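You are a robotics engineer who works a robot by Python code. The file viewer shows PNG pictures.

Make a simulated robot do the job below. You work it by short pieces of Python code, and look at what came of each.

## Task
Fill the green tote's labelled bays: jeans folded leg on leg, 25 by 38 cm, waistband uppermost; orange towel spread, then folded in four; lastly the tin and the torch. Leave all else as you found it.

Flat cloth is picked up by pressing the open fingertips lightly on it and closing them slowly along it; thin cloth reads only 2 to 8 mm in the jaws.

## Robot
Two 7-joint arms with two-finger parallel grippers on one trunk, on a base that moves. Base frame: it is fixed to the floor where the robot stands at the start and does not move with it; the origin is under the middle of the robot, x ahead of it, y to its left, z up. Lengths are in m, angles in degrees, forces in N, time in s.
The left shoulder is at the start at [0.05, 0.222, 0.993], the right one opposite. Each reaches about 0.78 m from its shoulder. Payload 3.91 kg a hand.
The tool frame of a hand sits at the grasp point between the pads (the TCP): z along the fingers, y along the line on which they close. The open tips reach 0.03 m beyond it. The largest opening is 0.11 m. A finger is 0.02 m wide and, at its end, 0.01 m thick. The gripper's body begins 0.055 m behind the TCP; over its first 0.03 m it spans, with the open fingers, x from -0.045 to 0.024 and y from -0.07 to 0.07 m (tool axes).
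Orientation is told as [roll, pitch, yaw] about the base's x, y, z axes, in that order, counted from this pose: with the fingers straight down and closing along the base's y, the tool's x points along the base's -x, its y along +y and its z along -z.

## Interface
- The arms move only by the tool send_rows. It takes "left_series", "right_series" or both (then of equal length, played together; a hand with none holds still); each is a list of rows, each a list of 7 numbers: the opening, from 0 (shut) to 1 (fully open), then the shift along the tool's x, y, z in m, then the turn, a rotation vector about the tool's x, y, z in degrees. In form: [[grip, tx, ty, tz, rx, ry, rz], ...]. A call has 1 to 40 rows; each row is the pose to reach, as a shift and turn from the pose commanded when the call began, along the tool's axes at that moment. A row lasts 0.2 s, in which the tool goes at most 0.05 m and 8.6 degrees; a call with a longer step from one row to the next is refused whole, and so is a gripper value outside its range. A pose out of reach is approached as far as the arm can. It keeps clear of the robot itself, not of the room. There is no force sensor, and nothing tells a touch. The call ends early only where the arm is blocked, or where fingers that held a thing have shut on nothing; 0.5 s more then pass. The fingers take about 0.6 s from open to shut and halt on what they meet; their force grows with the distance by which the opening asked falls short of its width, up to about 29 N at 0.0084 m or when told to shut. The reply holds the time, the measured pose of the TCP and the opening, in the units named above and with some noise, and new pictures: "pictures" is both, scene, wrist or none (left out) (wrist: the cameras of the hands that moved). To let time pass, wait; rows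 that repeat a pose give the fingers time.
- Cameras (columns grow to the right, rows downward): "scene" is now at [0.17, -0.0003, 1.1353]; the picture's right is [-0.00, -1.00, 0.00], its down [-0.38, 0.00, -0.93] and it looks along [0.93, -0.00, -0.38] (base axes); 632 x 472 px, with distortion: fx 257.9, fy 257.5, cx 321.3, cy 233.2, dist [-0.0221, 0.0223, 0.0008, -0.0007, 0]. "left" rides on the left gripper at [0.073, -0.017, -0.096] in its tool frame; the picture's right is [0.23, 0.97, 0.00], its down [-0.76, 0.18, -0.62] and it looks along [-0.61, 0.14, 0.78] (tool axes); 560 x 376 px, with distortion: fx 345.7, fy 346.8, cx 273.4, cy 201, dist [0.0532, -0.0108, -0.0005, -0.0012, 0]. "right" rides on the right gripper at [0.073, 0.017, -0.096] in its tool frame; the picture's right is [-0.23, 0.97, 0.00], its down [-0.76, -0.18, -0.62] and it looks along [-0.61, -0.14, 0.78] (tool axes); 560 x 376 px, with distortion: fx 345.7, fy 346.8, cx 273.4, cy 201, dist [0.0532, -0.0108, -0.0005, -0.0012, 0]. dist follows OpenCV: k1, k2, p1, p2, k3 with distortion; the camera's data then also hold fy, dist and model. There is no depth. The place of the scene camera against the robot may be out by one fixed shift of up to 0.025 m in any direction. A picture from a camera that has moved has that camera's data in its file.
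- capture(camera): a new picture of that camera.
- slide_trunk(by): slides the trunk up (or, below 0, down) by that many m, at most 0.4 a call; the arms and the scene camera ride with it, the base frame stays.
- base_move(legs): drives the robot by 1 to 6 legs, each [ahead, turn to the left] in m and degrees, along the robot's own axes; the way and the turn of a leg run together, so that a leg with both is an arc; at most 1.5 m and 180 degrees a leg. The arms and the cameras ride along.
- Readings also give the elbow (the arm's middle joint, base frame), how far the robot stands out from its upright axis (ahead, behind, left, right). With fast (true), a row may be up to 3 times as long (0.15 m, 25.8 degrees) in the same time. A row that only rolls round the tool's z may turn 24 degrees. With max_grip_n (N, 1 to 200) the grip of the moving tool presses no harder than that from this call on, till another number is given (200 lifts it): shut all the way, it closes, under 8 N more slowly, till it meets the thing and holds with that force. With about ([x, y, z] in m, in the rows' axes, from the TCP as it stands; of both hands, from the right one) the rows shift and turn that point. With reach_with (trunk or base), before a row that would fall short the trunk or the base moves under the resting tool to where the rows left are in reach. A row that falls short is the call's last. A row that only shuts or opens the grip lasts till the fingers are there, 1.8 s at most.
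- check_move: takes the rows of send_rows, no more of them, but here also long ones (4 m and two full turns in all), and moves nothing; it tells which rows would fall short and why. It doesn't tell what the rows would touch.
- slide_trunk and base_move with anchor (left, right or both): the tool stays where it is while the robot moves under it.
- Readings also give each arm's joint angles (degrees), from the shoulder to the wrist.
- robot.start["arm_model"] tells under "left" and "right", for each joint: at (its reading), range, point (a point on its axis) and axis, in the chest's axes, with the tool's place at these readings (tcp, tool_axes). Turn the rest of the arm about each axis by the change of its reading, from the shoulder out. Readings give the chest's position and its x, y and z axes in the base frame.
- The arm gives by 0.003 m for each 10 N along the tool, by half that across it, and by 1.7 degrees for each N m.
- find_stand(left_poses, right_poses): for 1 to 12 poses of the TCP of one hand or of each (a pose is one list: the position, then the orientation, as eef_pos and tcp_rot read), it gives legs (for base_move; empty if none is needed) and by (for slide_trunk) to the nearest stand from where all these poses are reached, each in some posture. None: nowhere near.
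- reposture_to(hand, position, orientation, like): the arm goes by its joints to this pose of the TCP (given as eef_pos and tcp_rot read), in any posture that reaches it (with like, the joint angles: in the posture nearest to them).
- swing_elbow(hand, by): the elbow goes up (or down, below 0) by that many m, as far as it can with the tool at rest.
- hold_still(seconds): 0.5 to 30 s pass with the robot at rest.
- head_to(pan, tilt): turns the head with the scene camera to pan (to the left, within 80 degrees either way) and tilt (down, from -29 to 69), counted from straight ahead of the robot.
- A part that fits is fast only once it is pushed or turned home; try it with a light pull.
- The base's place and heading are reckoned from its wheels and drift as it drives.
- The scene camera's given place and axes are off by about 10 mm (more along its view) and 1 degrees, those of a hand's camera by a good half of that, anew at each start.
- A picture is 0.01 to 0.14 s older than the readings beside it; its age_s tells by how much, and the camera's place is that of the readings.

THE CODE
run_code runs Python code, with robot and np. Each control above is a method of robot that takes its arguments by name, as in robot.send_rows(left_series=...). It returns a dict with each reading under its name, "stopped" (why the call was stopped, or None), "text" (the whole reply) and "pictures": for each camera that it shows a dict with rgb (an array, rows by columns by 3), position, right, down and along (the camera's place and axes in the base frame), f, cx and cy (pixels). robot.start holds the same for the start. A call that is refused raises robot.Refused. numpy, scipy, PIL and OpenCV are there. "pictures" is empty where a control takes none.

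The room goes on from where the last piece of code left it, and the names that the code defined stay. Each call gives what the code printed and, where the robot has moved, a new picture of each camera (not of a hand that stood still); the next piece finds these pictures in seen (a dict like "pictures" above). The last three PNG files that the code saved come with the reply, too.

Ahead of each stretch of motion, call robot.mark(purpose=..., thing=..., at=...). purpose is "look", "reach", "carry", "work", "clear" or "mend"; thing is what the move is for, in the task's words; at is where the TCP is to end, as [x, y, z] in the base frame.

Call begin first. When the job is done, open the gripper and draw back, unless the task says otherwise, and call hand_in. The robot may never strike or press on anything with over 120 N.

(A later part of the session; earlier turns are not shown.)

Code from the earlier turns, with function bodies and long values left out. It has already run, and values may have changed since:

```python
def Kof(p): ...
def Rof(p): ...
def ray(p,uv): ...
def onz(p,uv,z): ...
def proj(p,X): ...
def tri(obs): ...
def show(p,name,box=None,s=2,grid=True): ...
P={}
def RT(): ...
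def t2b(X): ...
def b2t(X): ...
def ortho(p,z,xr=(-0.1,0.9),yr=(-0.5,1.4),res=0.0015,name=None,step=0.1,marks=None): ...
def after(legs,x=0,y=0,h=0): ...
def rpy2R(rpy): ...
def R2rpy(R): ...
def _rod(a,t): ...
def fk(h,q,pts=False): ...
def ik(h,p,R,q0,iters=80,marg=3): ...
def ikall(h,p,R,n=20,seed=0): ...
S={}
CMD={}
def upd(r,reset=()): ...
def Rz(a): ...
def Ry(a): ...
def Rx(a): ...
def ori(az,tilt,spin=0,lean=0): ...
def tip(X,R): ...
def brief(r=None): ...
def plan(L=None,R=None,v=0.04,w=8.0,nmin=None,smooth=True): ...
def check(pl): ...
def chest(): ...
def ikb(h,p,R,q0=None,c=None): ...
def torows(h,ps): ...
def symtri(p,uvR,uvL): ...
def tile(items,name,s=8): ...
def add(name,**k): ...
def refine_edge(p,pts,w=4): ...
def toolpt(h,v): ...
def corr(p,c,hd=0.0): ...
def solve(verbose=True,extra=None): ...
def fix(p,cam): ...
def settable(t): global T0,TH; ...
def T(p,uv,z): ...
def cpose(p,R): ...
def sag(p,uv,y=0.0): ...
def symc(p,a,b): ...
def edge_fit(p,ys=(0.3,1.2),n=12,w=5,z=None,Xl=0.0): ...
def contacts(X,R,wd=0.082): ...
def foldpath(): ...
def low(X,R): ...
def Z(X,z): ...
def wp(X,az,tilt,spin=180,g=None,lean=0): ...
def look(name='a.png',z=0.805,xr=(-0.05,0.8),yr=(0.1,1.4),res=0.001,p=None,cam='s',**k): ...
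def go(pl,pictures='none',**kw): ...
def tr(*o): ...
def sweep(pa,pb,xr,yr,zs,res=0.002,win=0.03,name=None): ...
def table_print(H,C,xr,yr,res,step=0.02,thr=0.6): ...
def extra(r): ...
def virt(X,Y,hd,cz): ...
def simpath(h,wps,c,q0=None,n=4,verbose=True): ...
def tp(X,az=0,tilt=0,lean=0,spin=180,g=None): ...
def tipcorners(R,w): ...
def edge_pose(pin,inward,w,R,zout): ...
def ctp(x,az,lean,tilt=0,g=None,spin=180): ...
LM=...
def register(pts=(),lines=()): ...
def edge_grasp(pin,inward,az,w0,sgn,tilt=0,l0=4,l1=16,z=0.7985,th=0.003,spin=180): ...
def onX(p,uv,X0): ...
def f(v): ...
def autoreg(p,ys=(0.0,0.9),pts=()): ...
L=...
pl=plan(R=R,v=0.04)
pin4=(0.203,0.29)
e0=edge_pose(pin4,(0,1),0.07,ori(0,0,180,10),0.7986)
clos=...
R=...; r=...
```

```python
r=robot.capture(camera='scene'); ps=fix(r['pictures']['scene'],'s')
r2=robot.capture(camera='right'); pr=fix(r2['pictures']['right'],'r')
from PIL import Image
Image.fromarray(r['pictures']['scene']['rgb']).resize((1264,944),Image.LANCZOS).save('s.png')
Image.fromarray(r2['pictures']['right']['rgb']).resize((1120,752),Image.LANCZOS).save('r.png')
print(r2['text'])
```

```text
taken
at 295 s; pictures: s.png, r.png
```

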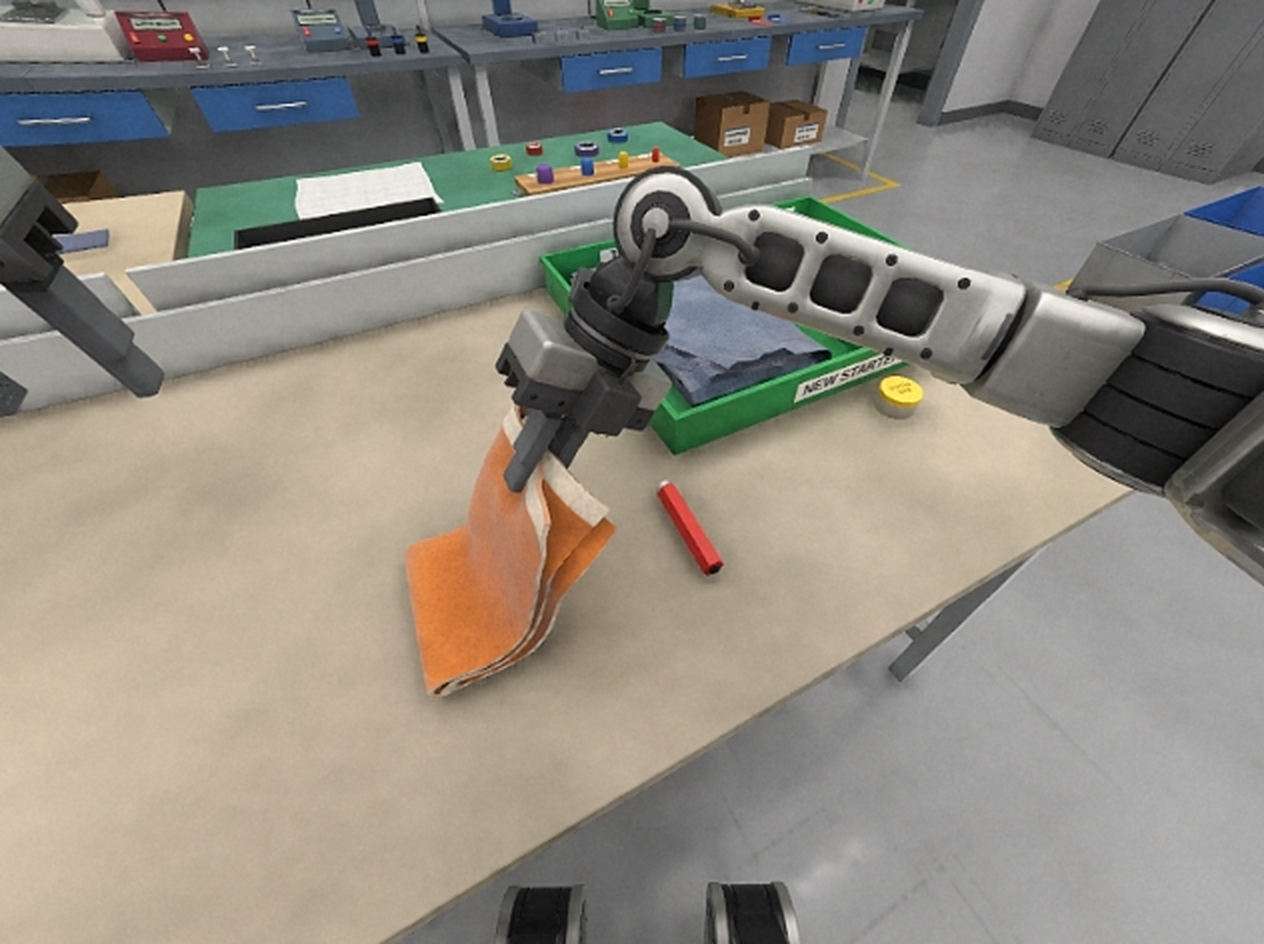

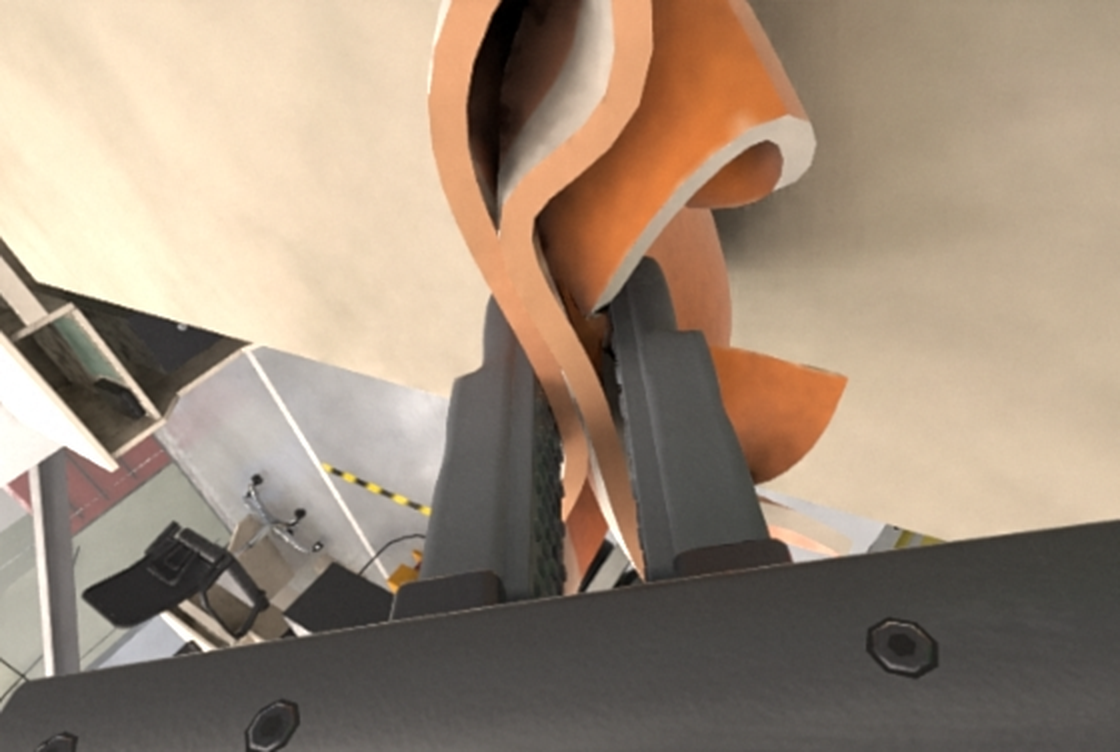

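```python
brief()
W=[tp([0.2,0.39,1.04],lean=30),ctp([0.50,-0.13,1.12],-35,38),ctp([0.52,-0.27,1.13],-90,55)]
print([b2t(w[0]+0.03*w[1][:,2]) for w in W])
pl=plan(R=W,v=[0.025,0.035,0.035],w=7)
check(pl)
worst,q=simpath('right',[CMD['right']]+W,chest())
for cz in(1.164,1.1):
    c=virt(-0.115,-0.03,0,cz)
    W2=[tp([0.41,-0.30,1.13],az=-90,lean=55),tp([0.68,-0.315,1.10],az=-90,lean=72),tp([0.69,-0.315,1.01],az=-90,lean=72),tp([0.60,-0.315,0.93],az=-90,lean=55),tp([0.50,-0.315,0.835],az=-90,lean=35)]
    print(cz,simpath('right',W2,c,q0=q)[0])
print(after([[-0.12,-45],[0.15,-17.8],[0.275,0],[0.2,90]],-0.195,0.43,-27.2))
```

```text
t 294.6 stopped None
left tcpT [0.2795 0.555  1.0895] tipT [0.2837 0.5542 1.0598] err [-0.2 -0.2 -0.2] w 0.0555 q [116.1, 76.2, -95.3, 120.1, -81.5, 100.2, 59.1] elb [0.1522 0.8191 1.202 ]
right tcpT [0.2022 0.3178 0.9647] tipT [0.2023 0.335  0.9401] err [-0.8  0.   0.1] w 0.0123 q [72.9, 13.7, -75.4, 85.9, -81.4, 75.3, 40.4] elb [-0.0245  0.0339  1.082 ]
baseT [-0.1953  0.4295] -27.2 chest z 1.1639 head [-0.1, 47.9]
[array([0.2 , 0.39, 1.04]), array([0.1902, 0.0854, 1.12  ]), array([ 0.1443, -0.0484,  1.13  ])]
23 rows: every row is in reach
   right [ 73.  13. -75.  85. -81.  76.  40.] 0.0 elbT [-0.024   0.0343  1.0824]
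   right [ 86.   3. -72.  84. -78.  83.  54.] 0.0 elbT [0.014  0.0746 1.1491]
   right [ 88.  50. -63. 103. -84.  78.  89.] 0.0001 elbT [-0.1693 -0.0785  1.1676]
   right [  87.   68.  -66.  125. -125.   76.  146.] 0.0001 elbT [-0.2603 -0.0902  1.1642]
   right [  86.   67.  -66.  124. -125.   76.  146.] 0.0001 elbT [ 0.0668 -0.5198  1.164 ]
   right [  82.   32.  -72.   54. -141.   32.  130.] 0.0001 elbT [ 0.1953 -0.395   1.1347]
   right [  74.   28.  -71.   45. -151.   22.  136.] 0.0 elbT [ 0.1986 -0.3737  1.0949]
   right [  68.   41.  -74.   71. -142.   40.  136.] 0.0 elbT [ 0.1575 -0.433   1.0815]
   right [  63.   47.  -78.   82. -131.   52.  134.] 0.0 elbT [ 0.1296 -0.4585  1.0714]
1.164 0.0002563913390073737
   right [  95.   63.  -62.  118. -117.   83.  141.] 0.0001 elbT [ 0.0842 -0.5097  1.1211]
   right [  88.   31.  -68.   52. -135.   38.  121.] 0.0001 elbT [ 0.2004 -0.3886  1.0981]
   right [  79.   29.  -69.   49. -143.   29.  128.] 0.0 elbT [ 0.2005 -0.3814  1.0573]
   right [  74.   42.  -71.   74. -137.   48.  131.] 0.0 elbT [ 0.1597 -0.4394  1.0408]
   right [  68.   50.  -74.   87. -126.   61.  132.] 0.0 elbT [ 0.129  -0.4674  1.0289]
1.1 0.00018547667070184087
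(np.float64(-0.12019793580567911), np.float64(-0.030736687422395825), np.float64(0.0))
at 295 s; pictures: scene
```

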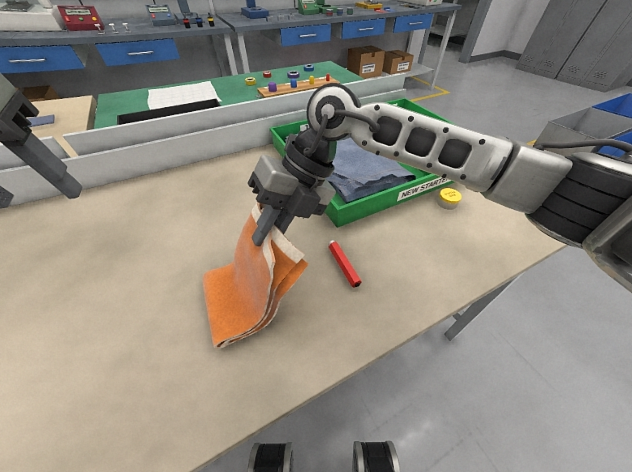

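```python
W=[tp([0.2,0.36,0.99],lean=33),tp([0.2,0.35,1.06],az=-5,lean=32)]
robot.mark(purpose='carry',thing='orange towel',at=[float(x) for x in W[-1][0]])
pl=plan(R=W,v=0.022,w=7)
r=go(pl,'both'); brief(r)
show(r['pictures']['scene'],'a.png',(160,100,400,340),4)
```

```text
t 297.2 stopped None
left tcpT [0.2795 0.555  1.0895] tipT [0.2837 0.5542 1.0598] err [-0.2 -0.2 -0.2] w 0.0555 q [116.1, 76.2, -95.3, 120.1, -81.5, 100.2, 59.1] elb [0.1522 0.8191 1.202 ]
right tcpT [0.1991 0.3344 1.0856] tipT [0.2004 0.3502 1.0601] err [0.5 0.2 0.2] w 0.0123 q [86.6, 10.1, -69.9, 87.3, -76.1, 83.1, 55.8] elb [-0.0039  0.0434  1.153 ]
baseT [-0.1953  0.4295] -27.2 chest z 1.1639 head [-0.1, 47.9]
at 298 s; pictures: scene, right, a.png
```

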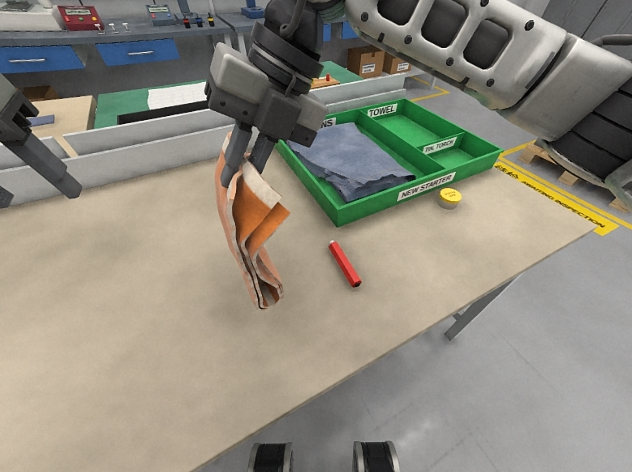

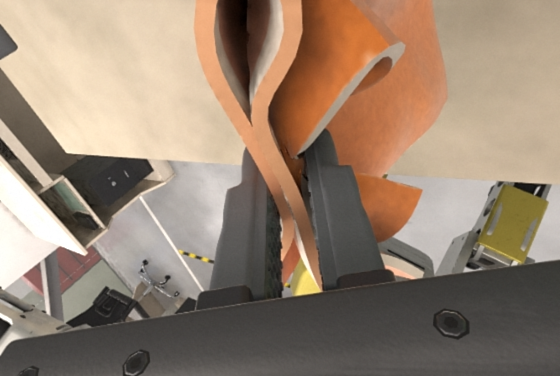

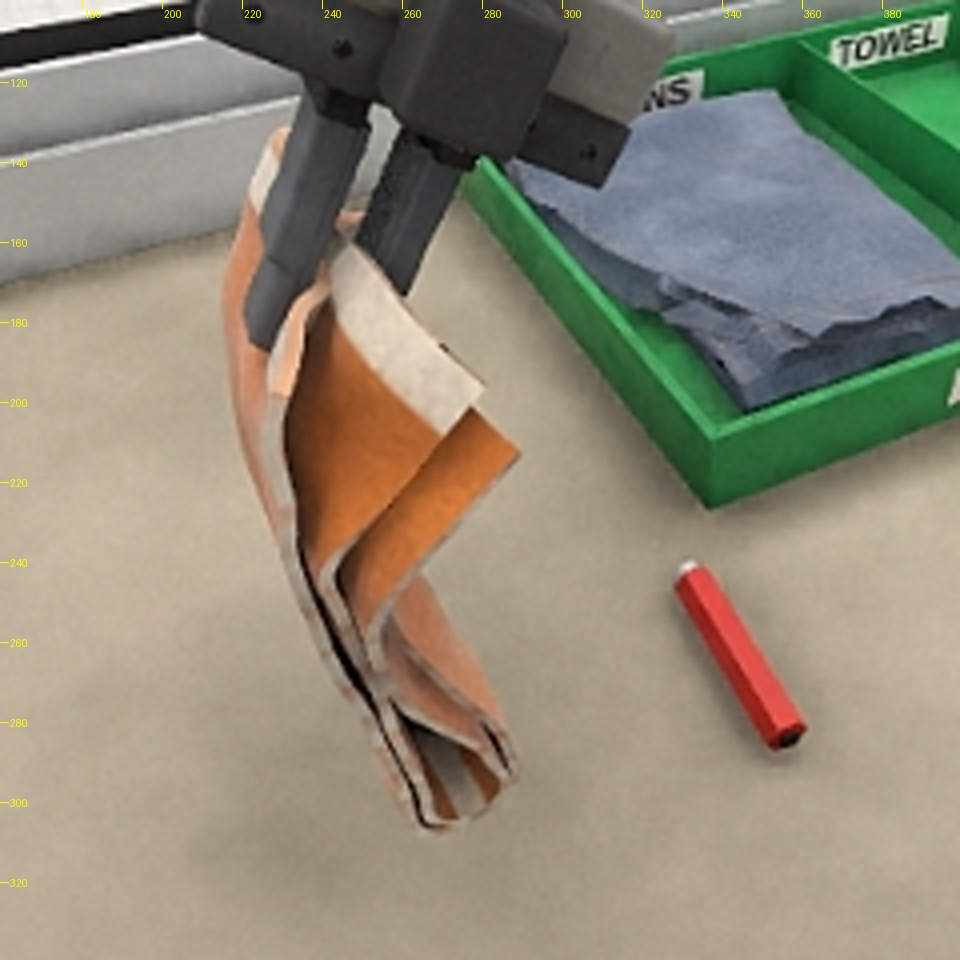

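```python
W=[ctp([0.49,-0.10,1.115],-30,38),ctp([0.52,-0.27,1.13],-90,52)]
robot.mark(purpose='carry',thing='orange towel',at=[float(x) for x in t2b([0.40,-0.30,1.15])])
pl=plan(R=W,v=0.035,w=7)
r=go(pl,'wrist'); brief(r)
pw=r['pictures']['right']
show(pw,'b.png',None,1)
assert S['right_gripper_width']>0.0105
r=robot.base_move(legs=[[-0.12,-45],[0.15,-17.8],[0.275,0],[0.2,90]]); upd(r,('left','right')); brief(r); print(extra(r))
show(r['pictures']['scene'],'a.png',None,2)
```

```text
t 302.1 stopped None
left tcpT [0.2795 0.5549 1.0894] tipT [0.2837 0.5541 1.0597] err [-0.3 -0.3 -0.3] w 0.0555 q [116.0, 76.2, -95.3, 120.2, -81.6, 100.1, 59.1] elb [0.1525 0.8201 1.202 ]
right tcpT [ 0.123  -0.0382  1.1486] tipT [ 0.144  -0.0491  1.1302] err [-0.3 -0.5  0.1] w 0.012 q [88.4, 66.8, -66.6, 122.6, -121.3, 78.4, 145.0] elb [-0.2544 -0.0896  1.169 ]
baseT [-0.1953  0.4295] -27.2 chest z 1.1645 head [-0.1, 47.9]
t 311.6 stopped None
left tcpT [0.2523 0.2848 1.0894] tipT [0.2564 0.2859 1.0597] err [0. 0. 0.] w 0.0555 q [115.9, 76.3, -95.1, 120.2, -81.6, 100.2, 59.0] elb [0.0223 0.4675 1.202 ]
right tcpT [ 0.3697 -0.3173  1.1487] tipT [ 0.3934 -0.3177  1.1303] err [0. 0. 0.] w 0.0118 q [88.2, 66.8, -66.2, 122.4, -120.9, 78.1, 144.3] elb [ 0.052  -0.5284  1.168 ]
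baseT [-0.1201 -0.0373] -1.1 chest z 1.1645 head [-0.1, 47.9]
[]
at 312 s; pictures: scene, right, left, b.png, a.png
```

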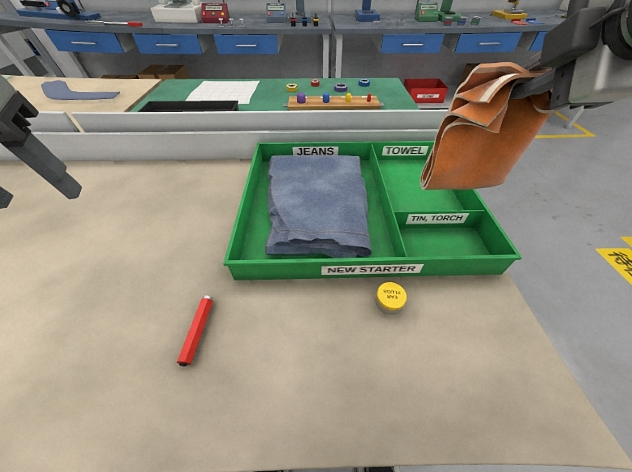

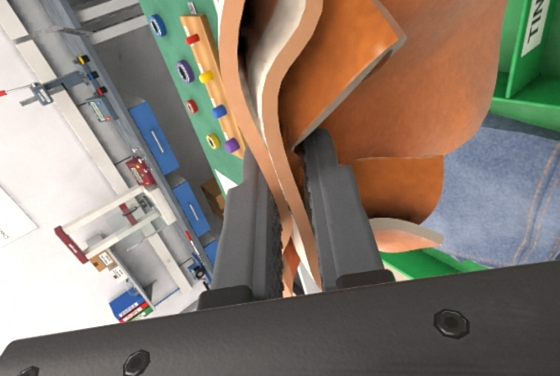

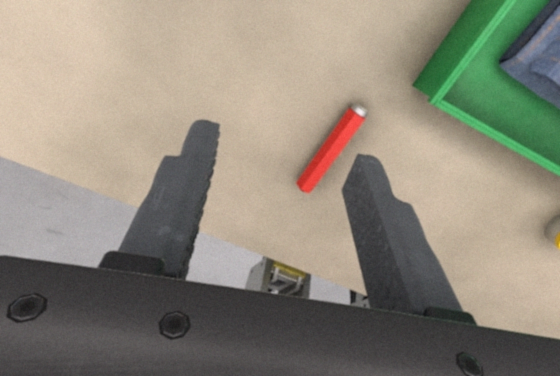

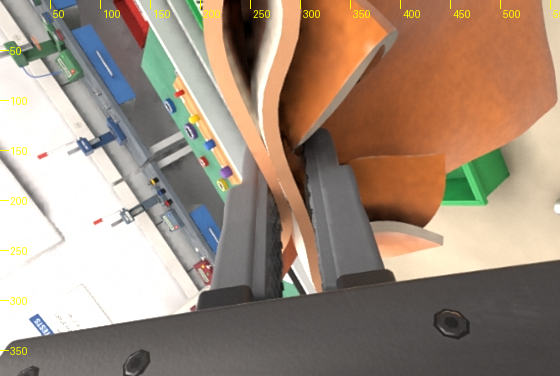

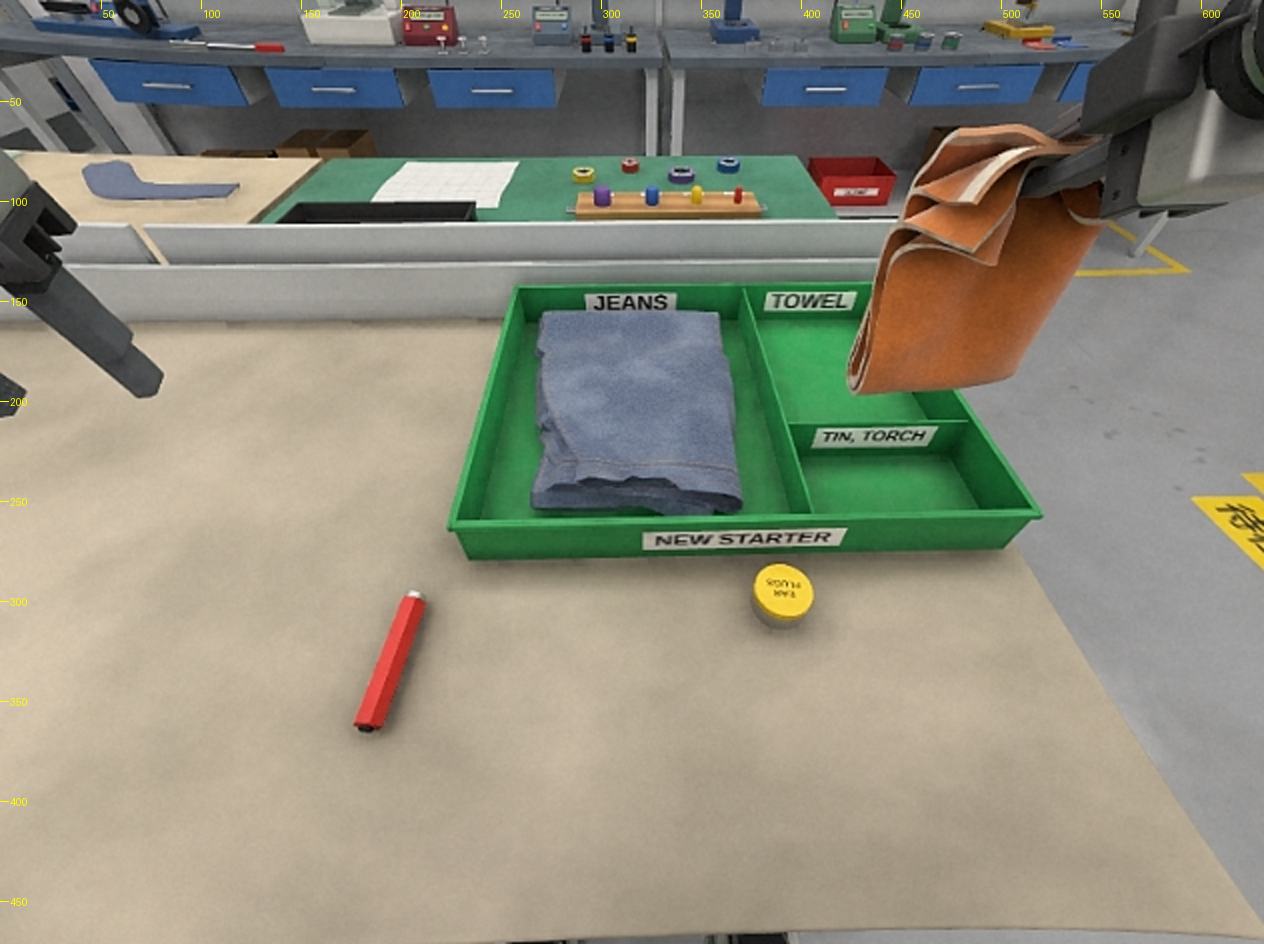

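```python
ps=fix(seen['scene'],'s'); pL=fix(seen['left'],'l'); pR=fix(seen['right'],'r')
for k,v in LM.items(): print(k,np.round(v,4),np.round(proj(ps,t2b(v))[0],1))
show(ps,'a.png',(210,130,400,300),6); show(ps,'b.png',(360,120,550,320),6)
show(ps,'c.png',(400,40,600,210),6)
```

```text
tFLb [0.2935 0.1354 0.7982] [232.8 283.7]
tBRt [ 0.7384 -0.4317  0.86  ] [441.9 141.5]
tBLt [0.7372 0.1398 0.8614] [254.9 143.9]
tDBt [ 0.7232 -0.207   0.8604] [370.3 144.8]
tFLt [0.2895 0.1378 0.8605] [222.5 267.9]
tDFt [ 0.2986 -0.207   0.861 ] [406.6 258.8]
tDMt [ 0.418  -0.2085  0.861 ] [393.5 215.1]
BL [0.7466 1.3206 0.7958] [-188.5  158.9]
FL [0.0006 1.3204 0.7962] [-12650.8   3588.8]
FR [ 0.0001 -0.44    0.796 ] [643.4 478.5]
tFRt [ 0.2885 -0.4295  0.861 ] [523.6 259.9]
at 312 s; pictures: a.png, b.png, c.png
```

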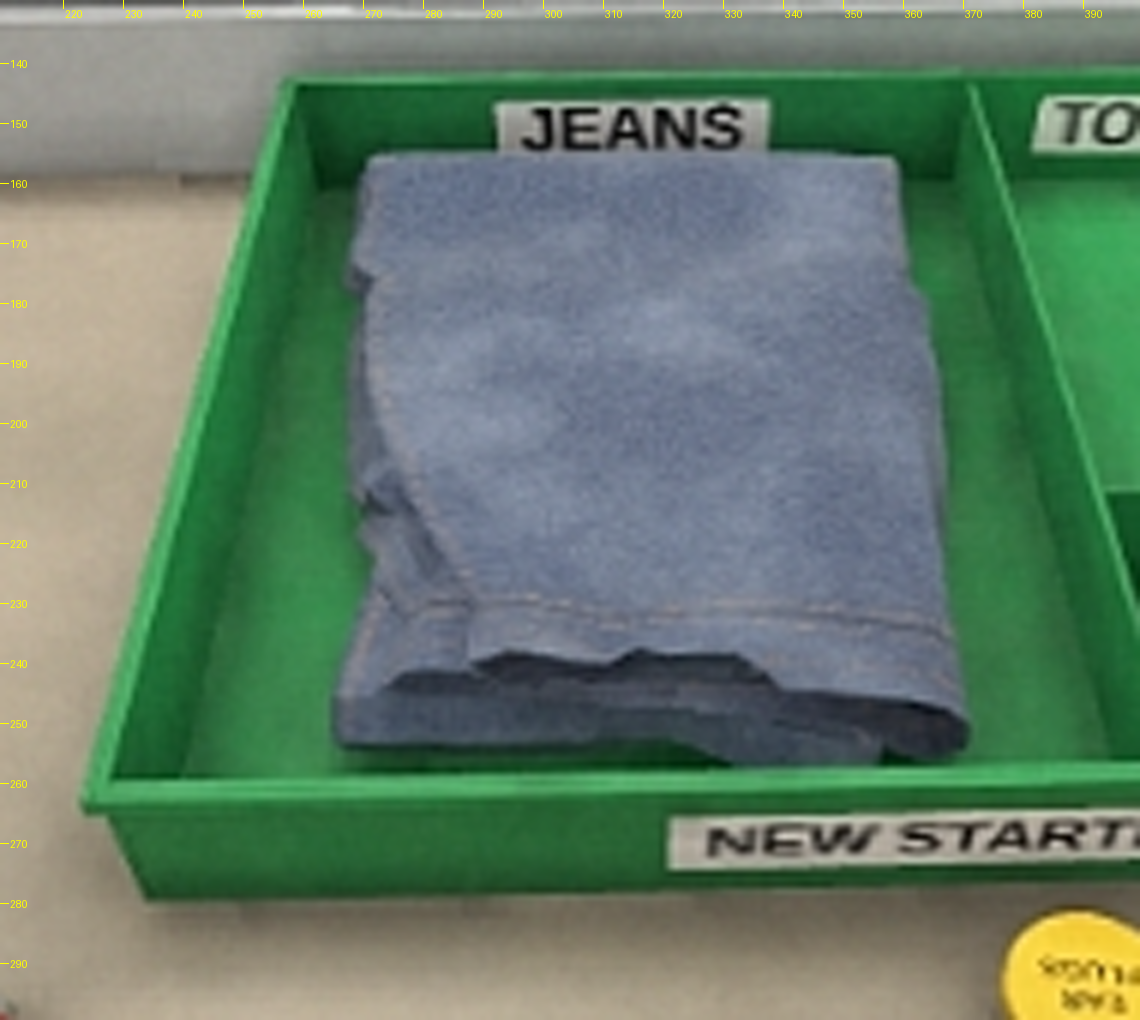

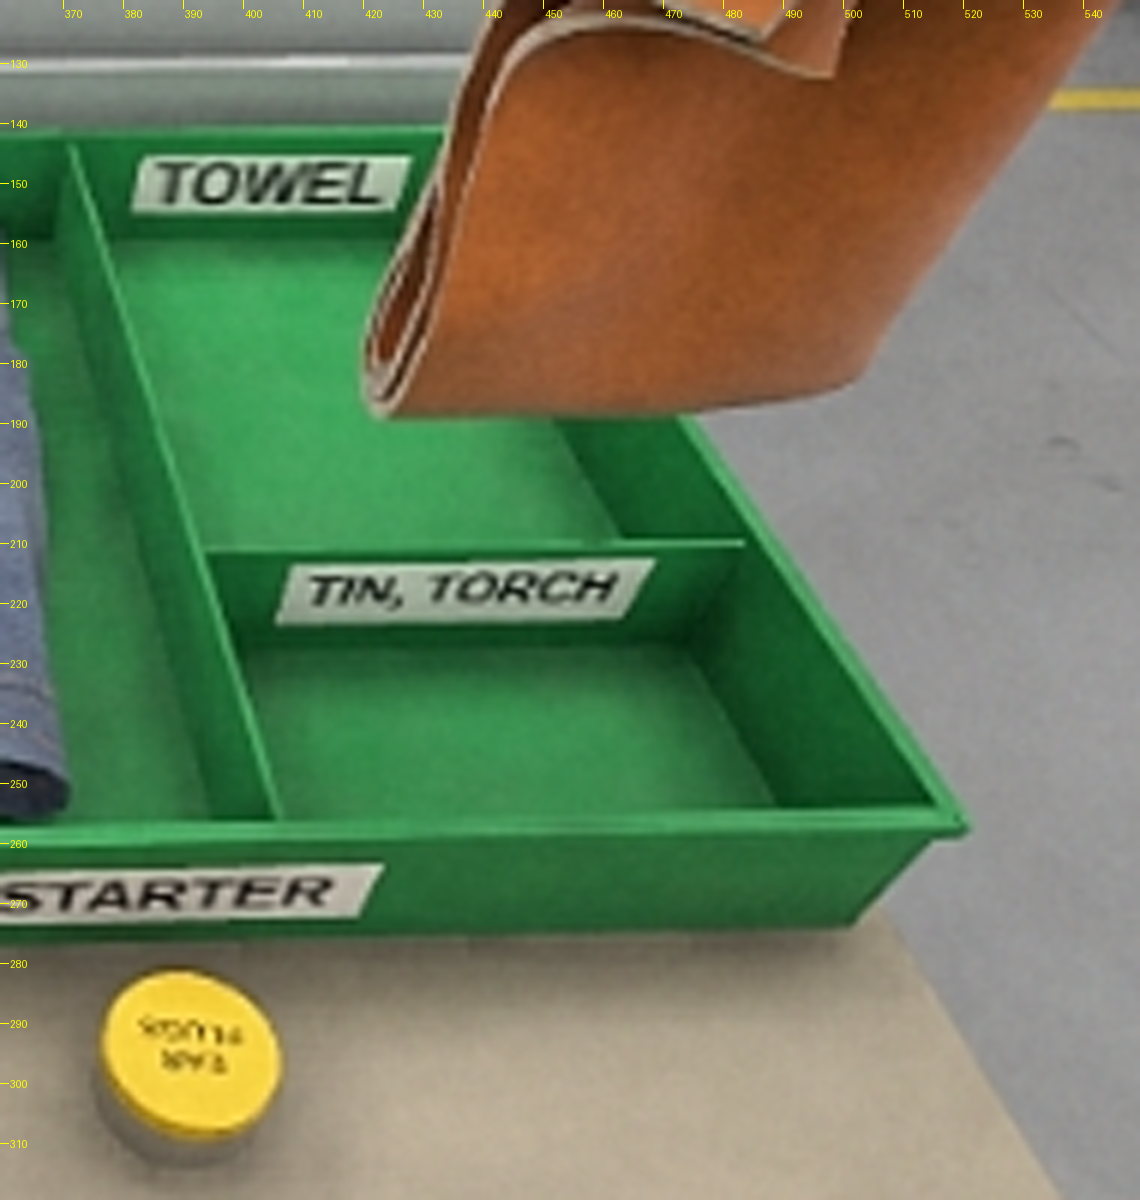

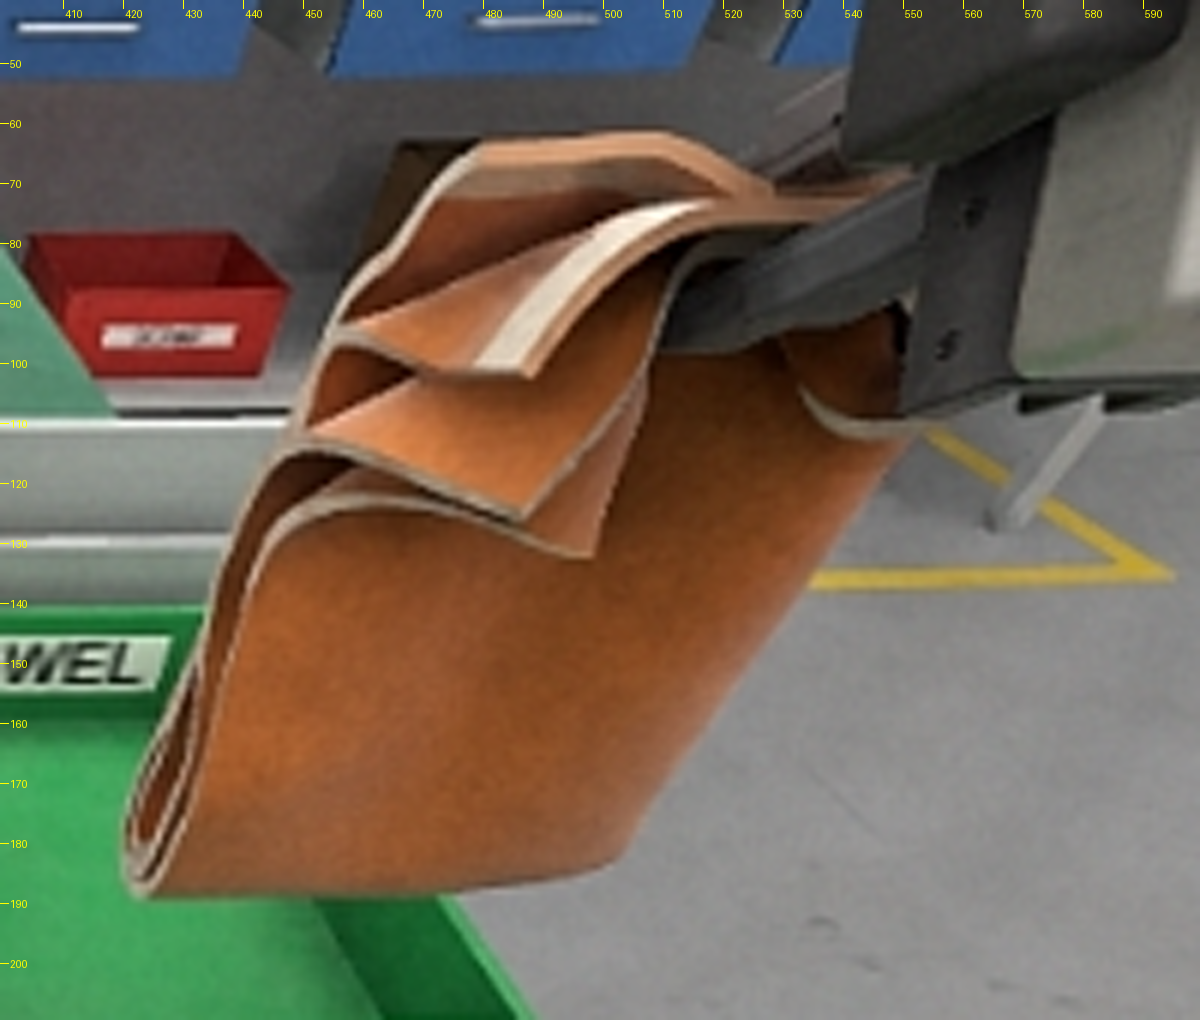

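```python
register(pts=[(ps,'tFLb',(233.5,279.3)),(ps,'tFLt',(222.7,263)),(ps,'tBLt',(256.3,141.7)),(ps,'tDBt',(371,143.3)),(ps,'tDFt',(405.3,255.5)),(ps,'tDMt',(393,211)),(ps,'tFRt',(520.7,257))])
brief()
print('bay', T(ps,[(378,159),(420,159),(402,227),(474,226),(451,189),(462,209)],0.801), T(ps,[(483,210),(514,253.5)],0.861))
print(tr((ps,(423,188)),(pR,(488,112))))
print(tr((ps,(498,132)),(pR,(443,157))))
print(tr((ps,(487,125)),(pR,(441,200))))
print(tr((ps,(488,102)),(pR,(442,240))))
for uv in[(423,189),(502,183),(462,189)]:
    print(uv,[np.round(T(ps,[uv],z)[0],3) for z in(0.92,0.93,0.94,0.95,0.96)])
show(pR,'a.png',None,2)
print('tin',T(ps,[(391,294)],0.825),T(ps,[(391,294)],0.83))
```

```text
resid [-0.1 -0.4  0.6 -0.  -0.1  0.3 -0.4  0.  -0.2 -0.3 -0.3  1.4  0.4  0. ] shift [ 0.0088  0.0059 -0.4365]
t 311.6 stopped None
left tcpT [0.24   0.2835 1.0894] tipT [0.2441 0.2847 1.0597] err [0. 0. 0.] w 0.0555 q [115.9, 76.3, -95.1, 120.2, -81.6, 100.2, 59.0] elb [0.0086 0.4645 1.202 ]
right tcpT [ 0.362  -0.3177  1.1487] tipT [ 0.3856 -0.3179  1.1303] err [0. 0. 0.] w 0.0118 q [88.2, 66.8, -66.2, 122.4, -120.9, 78.1, 144.3] elb [ 0.0459 -0.5312  1.168 ]
baseT [-0.13   -0.0414] -0.7 chest z 1.1645 head [-0.1, 47.9]
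bay [[ 0.7312 -0.2408  0.801 ]
 [ 0.7288 -0.3772  0.801 ]
 [ 0.4289 -0.2463  0.801 ]
 [ 0.428  -0.425   0.801 ]
 [ 0.5731 -0.4213  0.801 ]
 [ 0.4896 -0.4196  0.801 ]] [[ 0.4213 -0.4158  0.861 ]
 [ 0.2972 -0.4204  0.861 ]]
(array([ 0.3945, -0.2467,  0.9443]), array([ 0.6,  1.2, -3.8,  1.8]))
(array([ 0.3466, -0.3003,  1.0799]), array([ 0.8,  2.2, -8.3,  3.8]))
(array([ 0.3452, -0.2809,  1.0875]), array([  1.4,   4.7, -15.5,   6.7]))
(array([ 0.3401, -0.2709,  1.1103]), array([  3.2,  12.8, -38.8,  17.5]))
(423, 189) [array([ 0.425, -0.262,  0.92 ]), array([ 0.413, -0.255,  0.93 ]), array([ 0.4  , -0.248,  0.94 ]), array([ 0.388, -0.242,  0.95 ]), array([ 0.375, -0.235,  0.96 ])]
(502, 183) [array([ 0.442, -0.439,  0.92 ]), array([ 0.429, -0.427,  0.93 ]), array([ 0.416, -0.415,  0.94 ]), array([ 0.403, -0.403,  0.95 ]), array([ 0.39 , -0.391,  0.96 ])]
(462, 189) [array([ 0.424, -0.344,  0.92 ]), array([ 0.411, -0.335,  0.93 ]), array([ 0.399, -0.326,  0.94 ]), array([ 0.386, -0.317,  0.95 ]), array([ 0.374, -0.308,  0.96 ])]
tin [[ 0.2362 -0.1741  0.825 ]] [[ 0.2335 -0.1725  0.83  ]]
at 312 s; pictures: a.png
```

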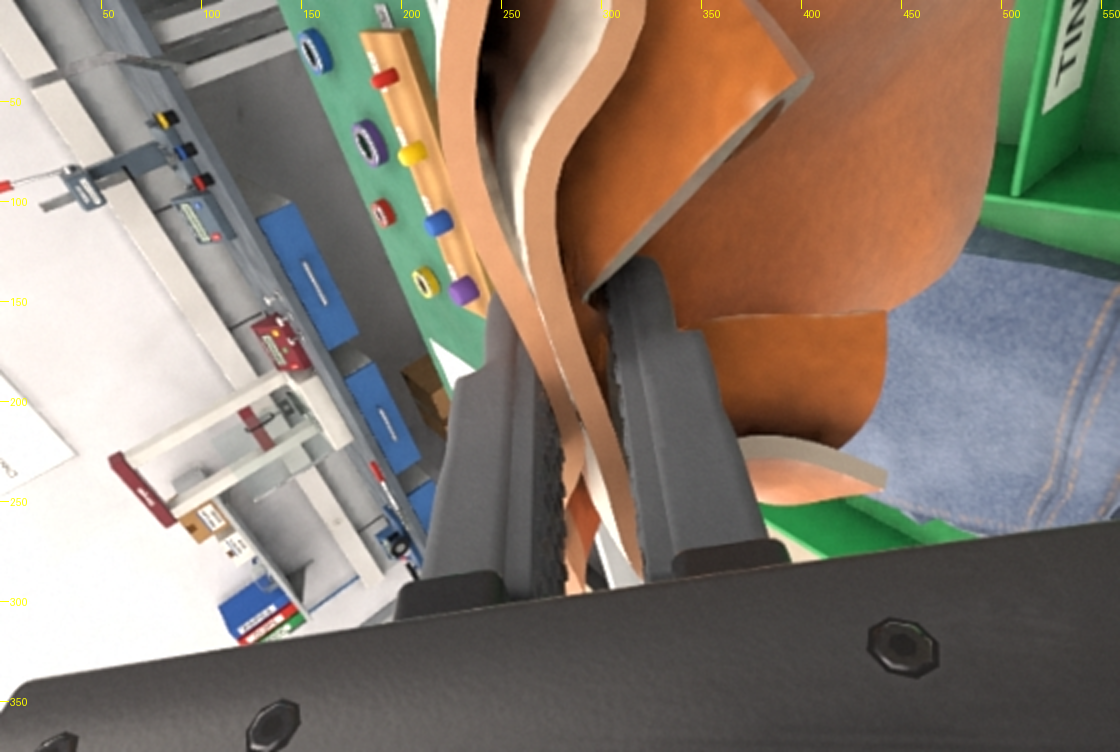

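```python
Y=-0.309
for l0,l1 in((55,55),(60,60),(65,62),(70,66)):
    W=[tp([0.66,Y,1.09],az=-90,lean=l0),tp([0.69,Y,0.995],az=-90,lean=l1),tp([0.655,Y,0.965],az=-90,lean=l1-8),tp([0.61,Y,0.925],az=-90,lean=45),tp([0.56,Y,0.872],az=-90,lean=32),tp([0.527,Y,0.828],az=-90,lean=27)]
    print(l0,l1,simpath('right',[CMD['right']]+W,chest())[0])
```

```text
right [  88.   67.  -66.  122. -121.   78.  144.] 0.0 elbT [ 0.046  -0.5317  1.1682]
   right [  89.   21.  -70.   37. -121.   48.  108.] 0.0001 elbT [ 0.1993 -0.3569  1.1669]
   right [  84.    9.  -72.   11. -109.   31.   92.] 0.0132 elbT [ 0.2117 -0.2932  1.1384]
   right [  84.    6.  -70.    5. -107.   40.   87.] 0.0043 elbT [ 0.2131 -0.28    1.1423]
   right [  82.    6.  -70.    5. -106.   44.   85.] 0.0343 elbT [ 0.2116 -0.2823  1.1283]
   right [  79.    6.  -70.    5. -107.   56.   86.] 0.0379 elbT [ 0.2097 -0.2823  1.1156]
   right [  75.    7.  -70.    5. -107.   58.   86.] 0.0439 elbT [ 0.2058 -0.2828  1.0963]
55 55 0.04387892277952171
   right [  88.   67.  -66.  122. -121.   78.  144.] 0.0 elbT [ 0.046  -0.5317  1.1682]
   right [  87.   25.  -71.   45. -127.   43.  116.] 0.0003 elbT [ 0.192  -0.376   1.1547]
   right [  83.    7.  -65.    8. -113.   26.   88.] 0.0011 elbT [ 0.2119 -0.2864  1.1341]
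   right [  83.    6.  -64.    5. -112.   35.   85.] 0.0141 elbT [ 0.2126 -0.281   1.1368]
   right [  81.    6.  -64.    5. -112.   44.   85.] 0.0343 elbT [ 0.2116 -0.2825  1.1289]
   right [  79.    6.  -65.    5. -112.   56.   86.] 0.0379 elbT [ 0.2098 -0.2826  1.1163]
   right [  75.    6.  -65.    5. -112.   58.   86.] 0.0439 elbT [ 0.206  -0.283   1.0969]
60 60 0.04387890878840257
   right [  88.   67.  -66.  122. -121.   78.  144.] 0.0 elbT [ 0.046  -0.5317  1.1682]
   right [  84.   28.  -72.   51. -134.   39.  123.] 0.0002 elbT [ 0.1858 -0.3891  1.1443]
   right [  81.   12.  -70.   17. -118.   25.   99.] 0.0002 elbT [ 0.2078 -0.3092  1.1227]
   right [  78.   22.  -74.   38. -125.   36.  114.] 0.0002 elbT [ 0.1931 -0.3593  1.1096]
   right [  75.   28.  -75.   51. -125.   46.  119.] 0.0002 elbT [ 0.1778 -0.3902  1.0987]
   right [  72.   30.  -76.   54. -119.   56.  117.] 0.0 elbT [ 0.1706 -0.3988  1.0883]
   right [  69.   32.  -77.   58. -119.   57.  119.] 0.0001 elbT [ 0.1602 -0.408   1.0728]
65 62 0.00026421010618853596
   right [  88.   67.  -66.  122. -121.   78.  144.] 0.0 elbT [ 0.046  -0.5317  1.1682]
   right [  82.   30.  -72.   54. -142.   35.  131.] 0.0001 elbT [ 0.1803 -0.3982  1.1342]
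   right [  79.   16.  -74.   25. -127.   21.  113.] 0.0001 elbT [ 0.2023 -0.3294  1.1126]
   right [  76.   24.  -76.   42. -131.   32.  122.] 0.0002 elbT [ 0.1873 -0.3714  1.1037]
   right [  76.   28.  -77.   51. -124.   45.  119.] 0.0 elbT [ 0.1782 -0.3906  1.1011]
   right [  73.   30.  -78.   54. -118.   55.  117.] 0.0 elbT [ 0.1711 -0.3994  1.0909]
   right [  69.   32.  -79.   58. -118.   57.  119.] 0.0001 elbT [ 0.1609 -0.4085  1.0755]
70 66 0.0002836263173726951
at 312 s; pictures: none, as the robot has not moved
```

```python
W=[tp([0.655,Y,1.09],az=-90,lean=65),tp([0.682,Y,1.03],az=-90,lean=67),tp([0.682,Y,0.988],az=-90,lean=66)]
pl=plan(R=W,v=[0.032,0.02,0.014],w=7); rc=check(pl); assert 'every row' in rc['text']
robot.mark(purpose='carry',thing='orange towel',at=[float(x) for x in t2b([0.515,Y,0.853])])
r=go(pl,'both'); brief(r)
ps=fix(r['pictures']['scene'],'s'); show(ps,'a.png',(350,60,550,240),5); pR=fix(r['pictures']['right'],'r')
```

```text
16 rows: every row is in reach
t 316.2 stopped None
left tcpT [0.2399 0.2837 1.0895] tipT [0.244  0.2848 1.0598] err [-0.1  0.1  0.1] w 0.0555 q [115.9, 76.3, -95.1, 120.1, -81.6, 100.3, 59.0] elb [0.0086 0.4645 1.202 ]
right tcpT [ 0.6543 -0.3096  1.0007] tipT [ 0.6817 -0.3096  0.9885] err [-0.3 -0.6  0.5] w 0.0118 q [76.4, 19.2, -71.7, 32.8, -135.0, 23.1, 119.4] elb [ 0.195  -0.3475  1.102 ]
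baseT [-0.1299 -0.0414] -0.7 chest z 1.164 head [-0.1, 47.9]
at 317 s; pictures: scene, right, a.png
```

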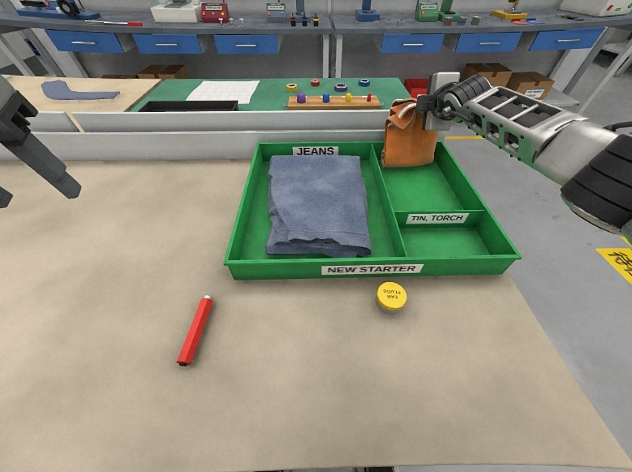

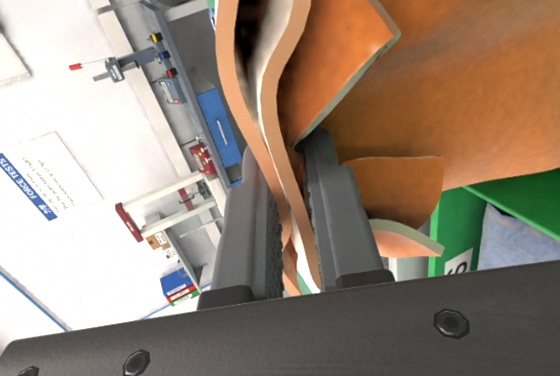

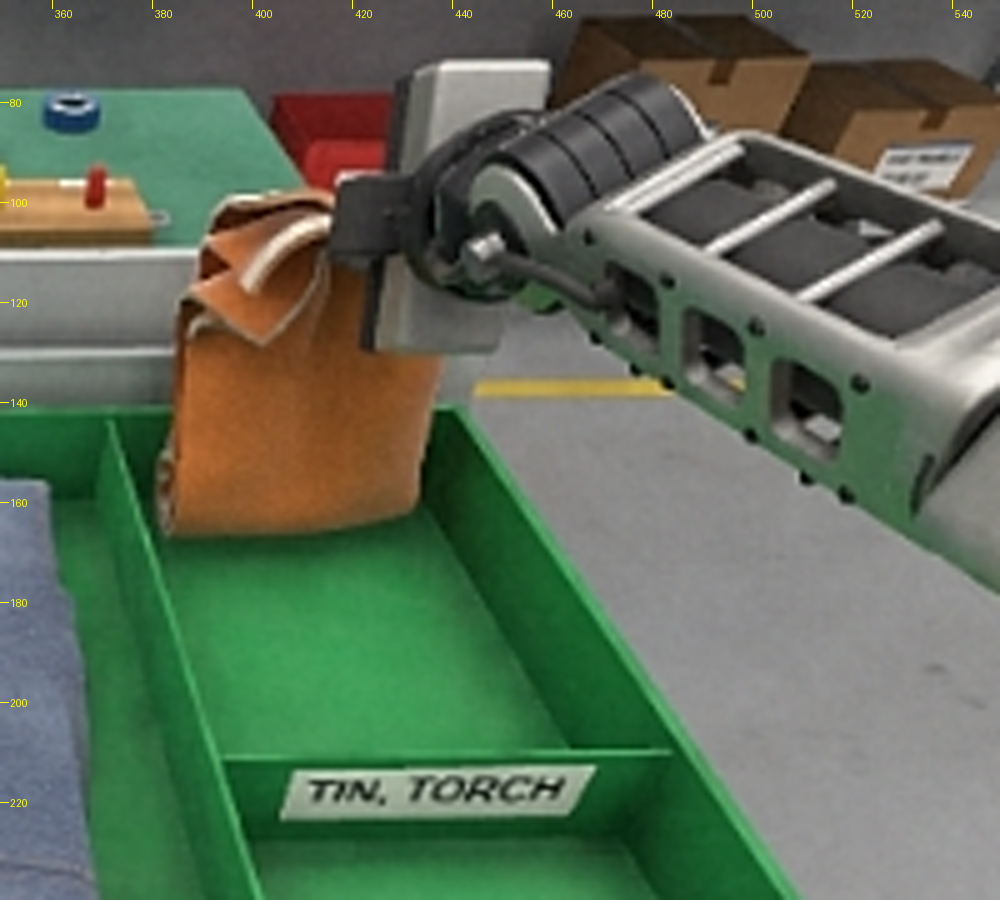

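```python
print(T(ps,[(383,166),(410,166),(433,162)],0.803))
W=[tp([0.655,Y,0.958],az=-90,lean=57),tp([0.612,Y,0.92],az=-90,lean=45),tp([0.565,Y,0.877],az=-90,lean=32)]
pl=plan(R=W,v=0.018,w=6); rc=check(pl); assert 'every row' in rc['text']
r=go(pl,'both'); brief(r)
ps=fix(r['pictures']['scene'],'s'); show(ps,'a.png',(350,90,520,240),6); pR=fix(r['pictures']['right'],'r')
```

```text
[[ 0.6875 -0.2481  0.803 ]
 [ 0.686  -0.3325  0.803 ]
 [ 0.707  -0.4118  0.803 ]]
9 rows: every row is in reach
t 319.0 stopped None
left tcpT [0.2399 0.2836 1.0896] tipT [0.244  0.2847 1.0599] err [-0.1  0.   0.2] w 0.0555 q [115.9, 76.3, -95.1, 120.2, -81.6, 100.3, 59.0] elb [0.0086 0.4645 1.202 ]
right tcpT [ 0.5491 -0.3096  0.9024] tipT [ 0.5651 -0.3095  0.877 ] err [-0.  -0.6 -0. ] w 0.0115 q [72.9, 29.1, -75.3, 52.3, -118.6, 55.9, 115.4] elb [ 0.1728 -0.3952  1.09  ]
baseT [-0.1299 -0.0414] -0.7 chest z 1.1642 head [-0.1, 47.9]
at 319 s; pictures: scene, right, a.png
```

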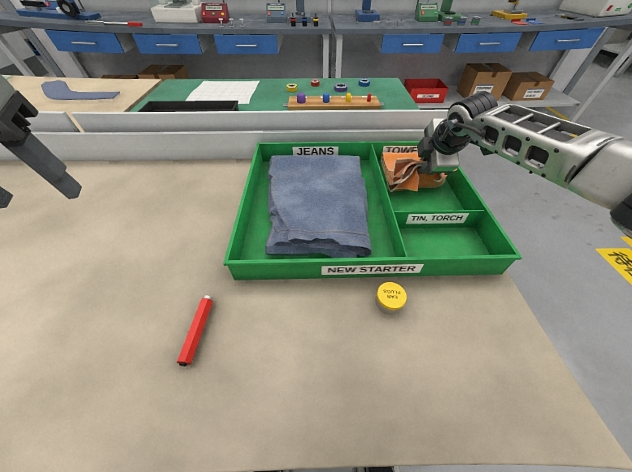

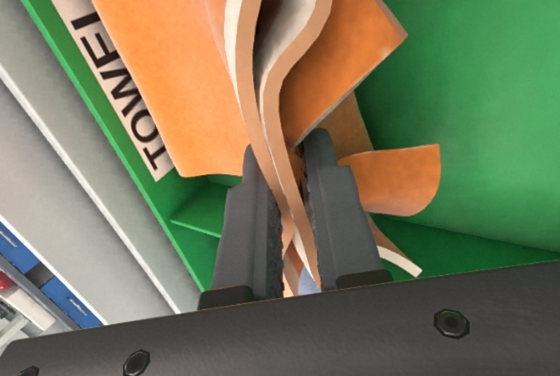

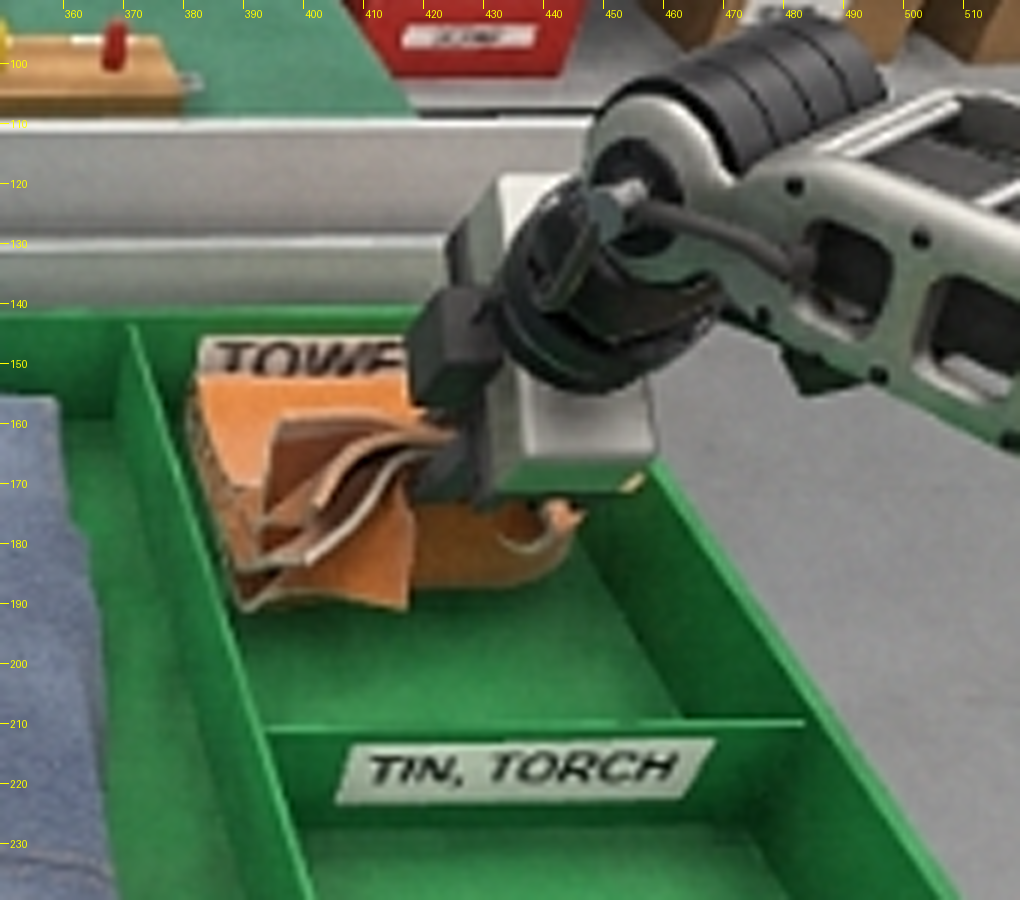

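```python
W=[tp([0.541,Y,0.846],az=-90,lean=26),tp([0.515,Y,0.823],az=-90,lean=30)]
pl=plan(R=W,v=0.014,w=6); rc=check(pl); assert 'every row' in rc['text']
r=go(pl,'both'); brief(r)
ps=fix(r['pictures']['scene'],'s'); show(ps,'a.png',(350,100,520,240),6); pR=fix(r['pictures']['right'],'r')
```

```text
6 rows: every row is in reach
t 321.0 stopped None
left tcpT [0.2397 0.2838 1.0896] tipT [0.2437 0.2849 1.0599] err [-0.4  0.2  0.2] w 0.0555 q [115.9, 76.3, -95.1, 120.2, -81.6, 100.3, 59.0] elb [0.0086 0.4645 1.202 ]
right tcpT [ 0.5    -0.3092  0.8513] tipT [ 0.515  -0.3092  0.8253] err [-0.  -0.2  2.3] w 0.0115 q [66.3, 36.0, -77.3, 65.8, -123.5, 55.1, 124.7] elb [ 0.1462 -0.426   1.067 ]
baseT [-0.1299 -0.0414] -0.7 chest z 1.1643 head [-0.1, 47.9]
at 321 s; pictures: scene, right, a.png
```

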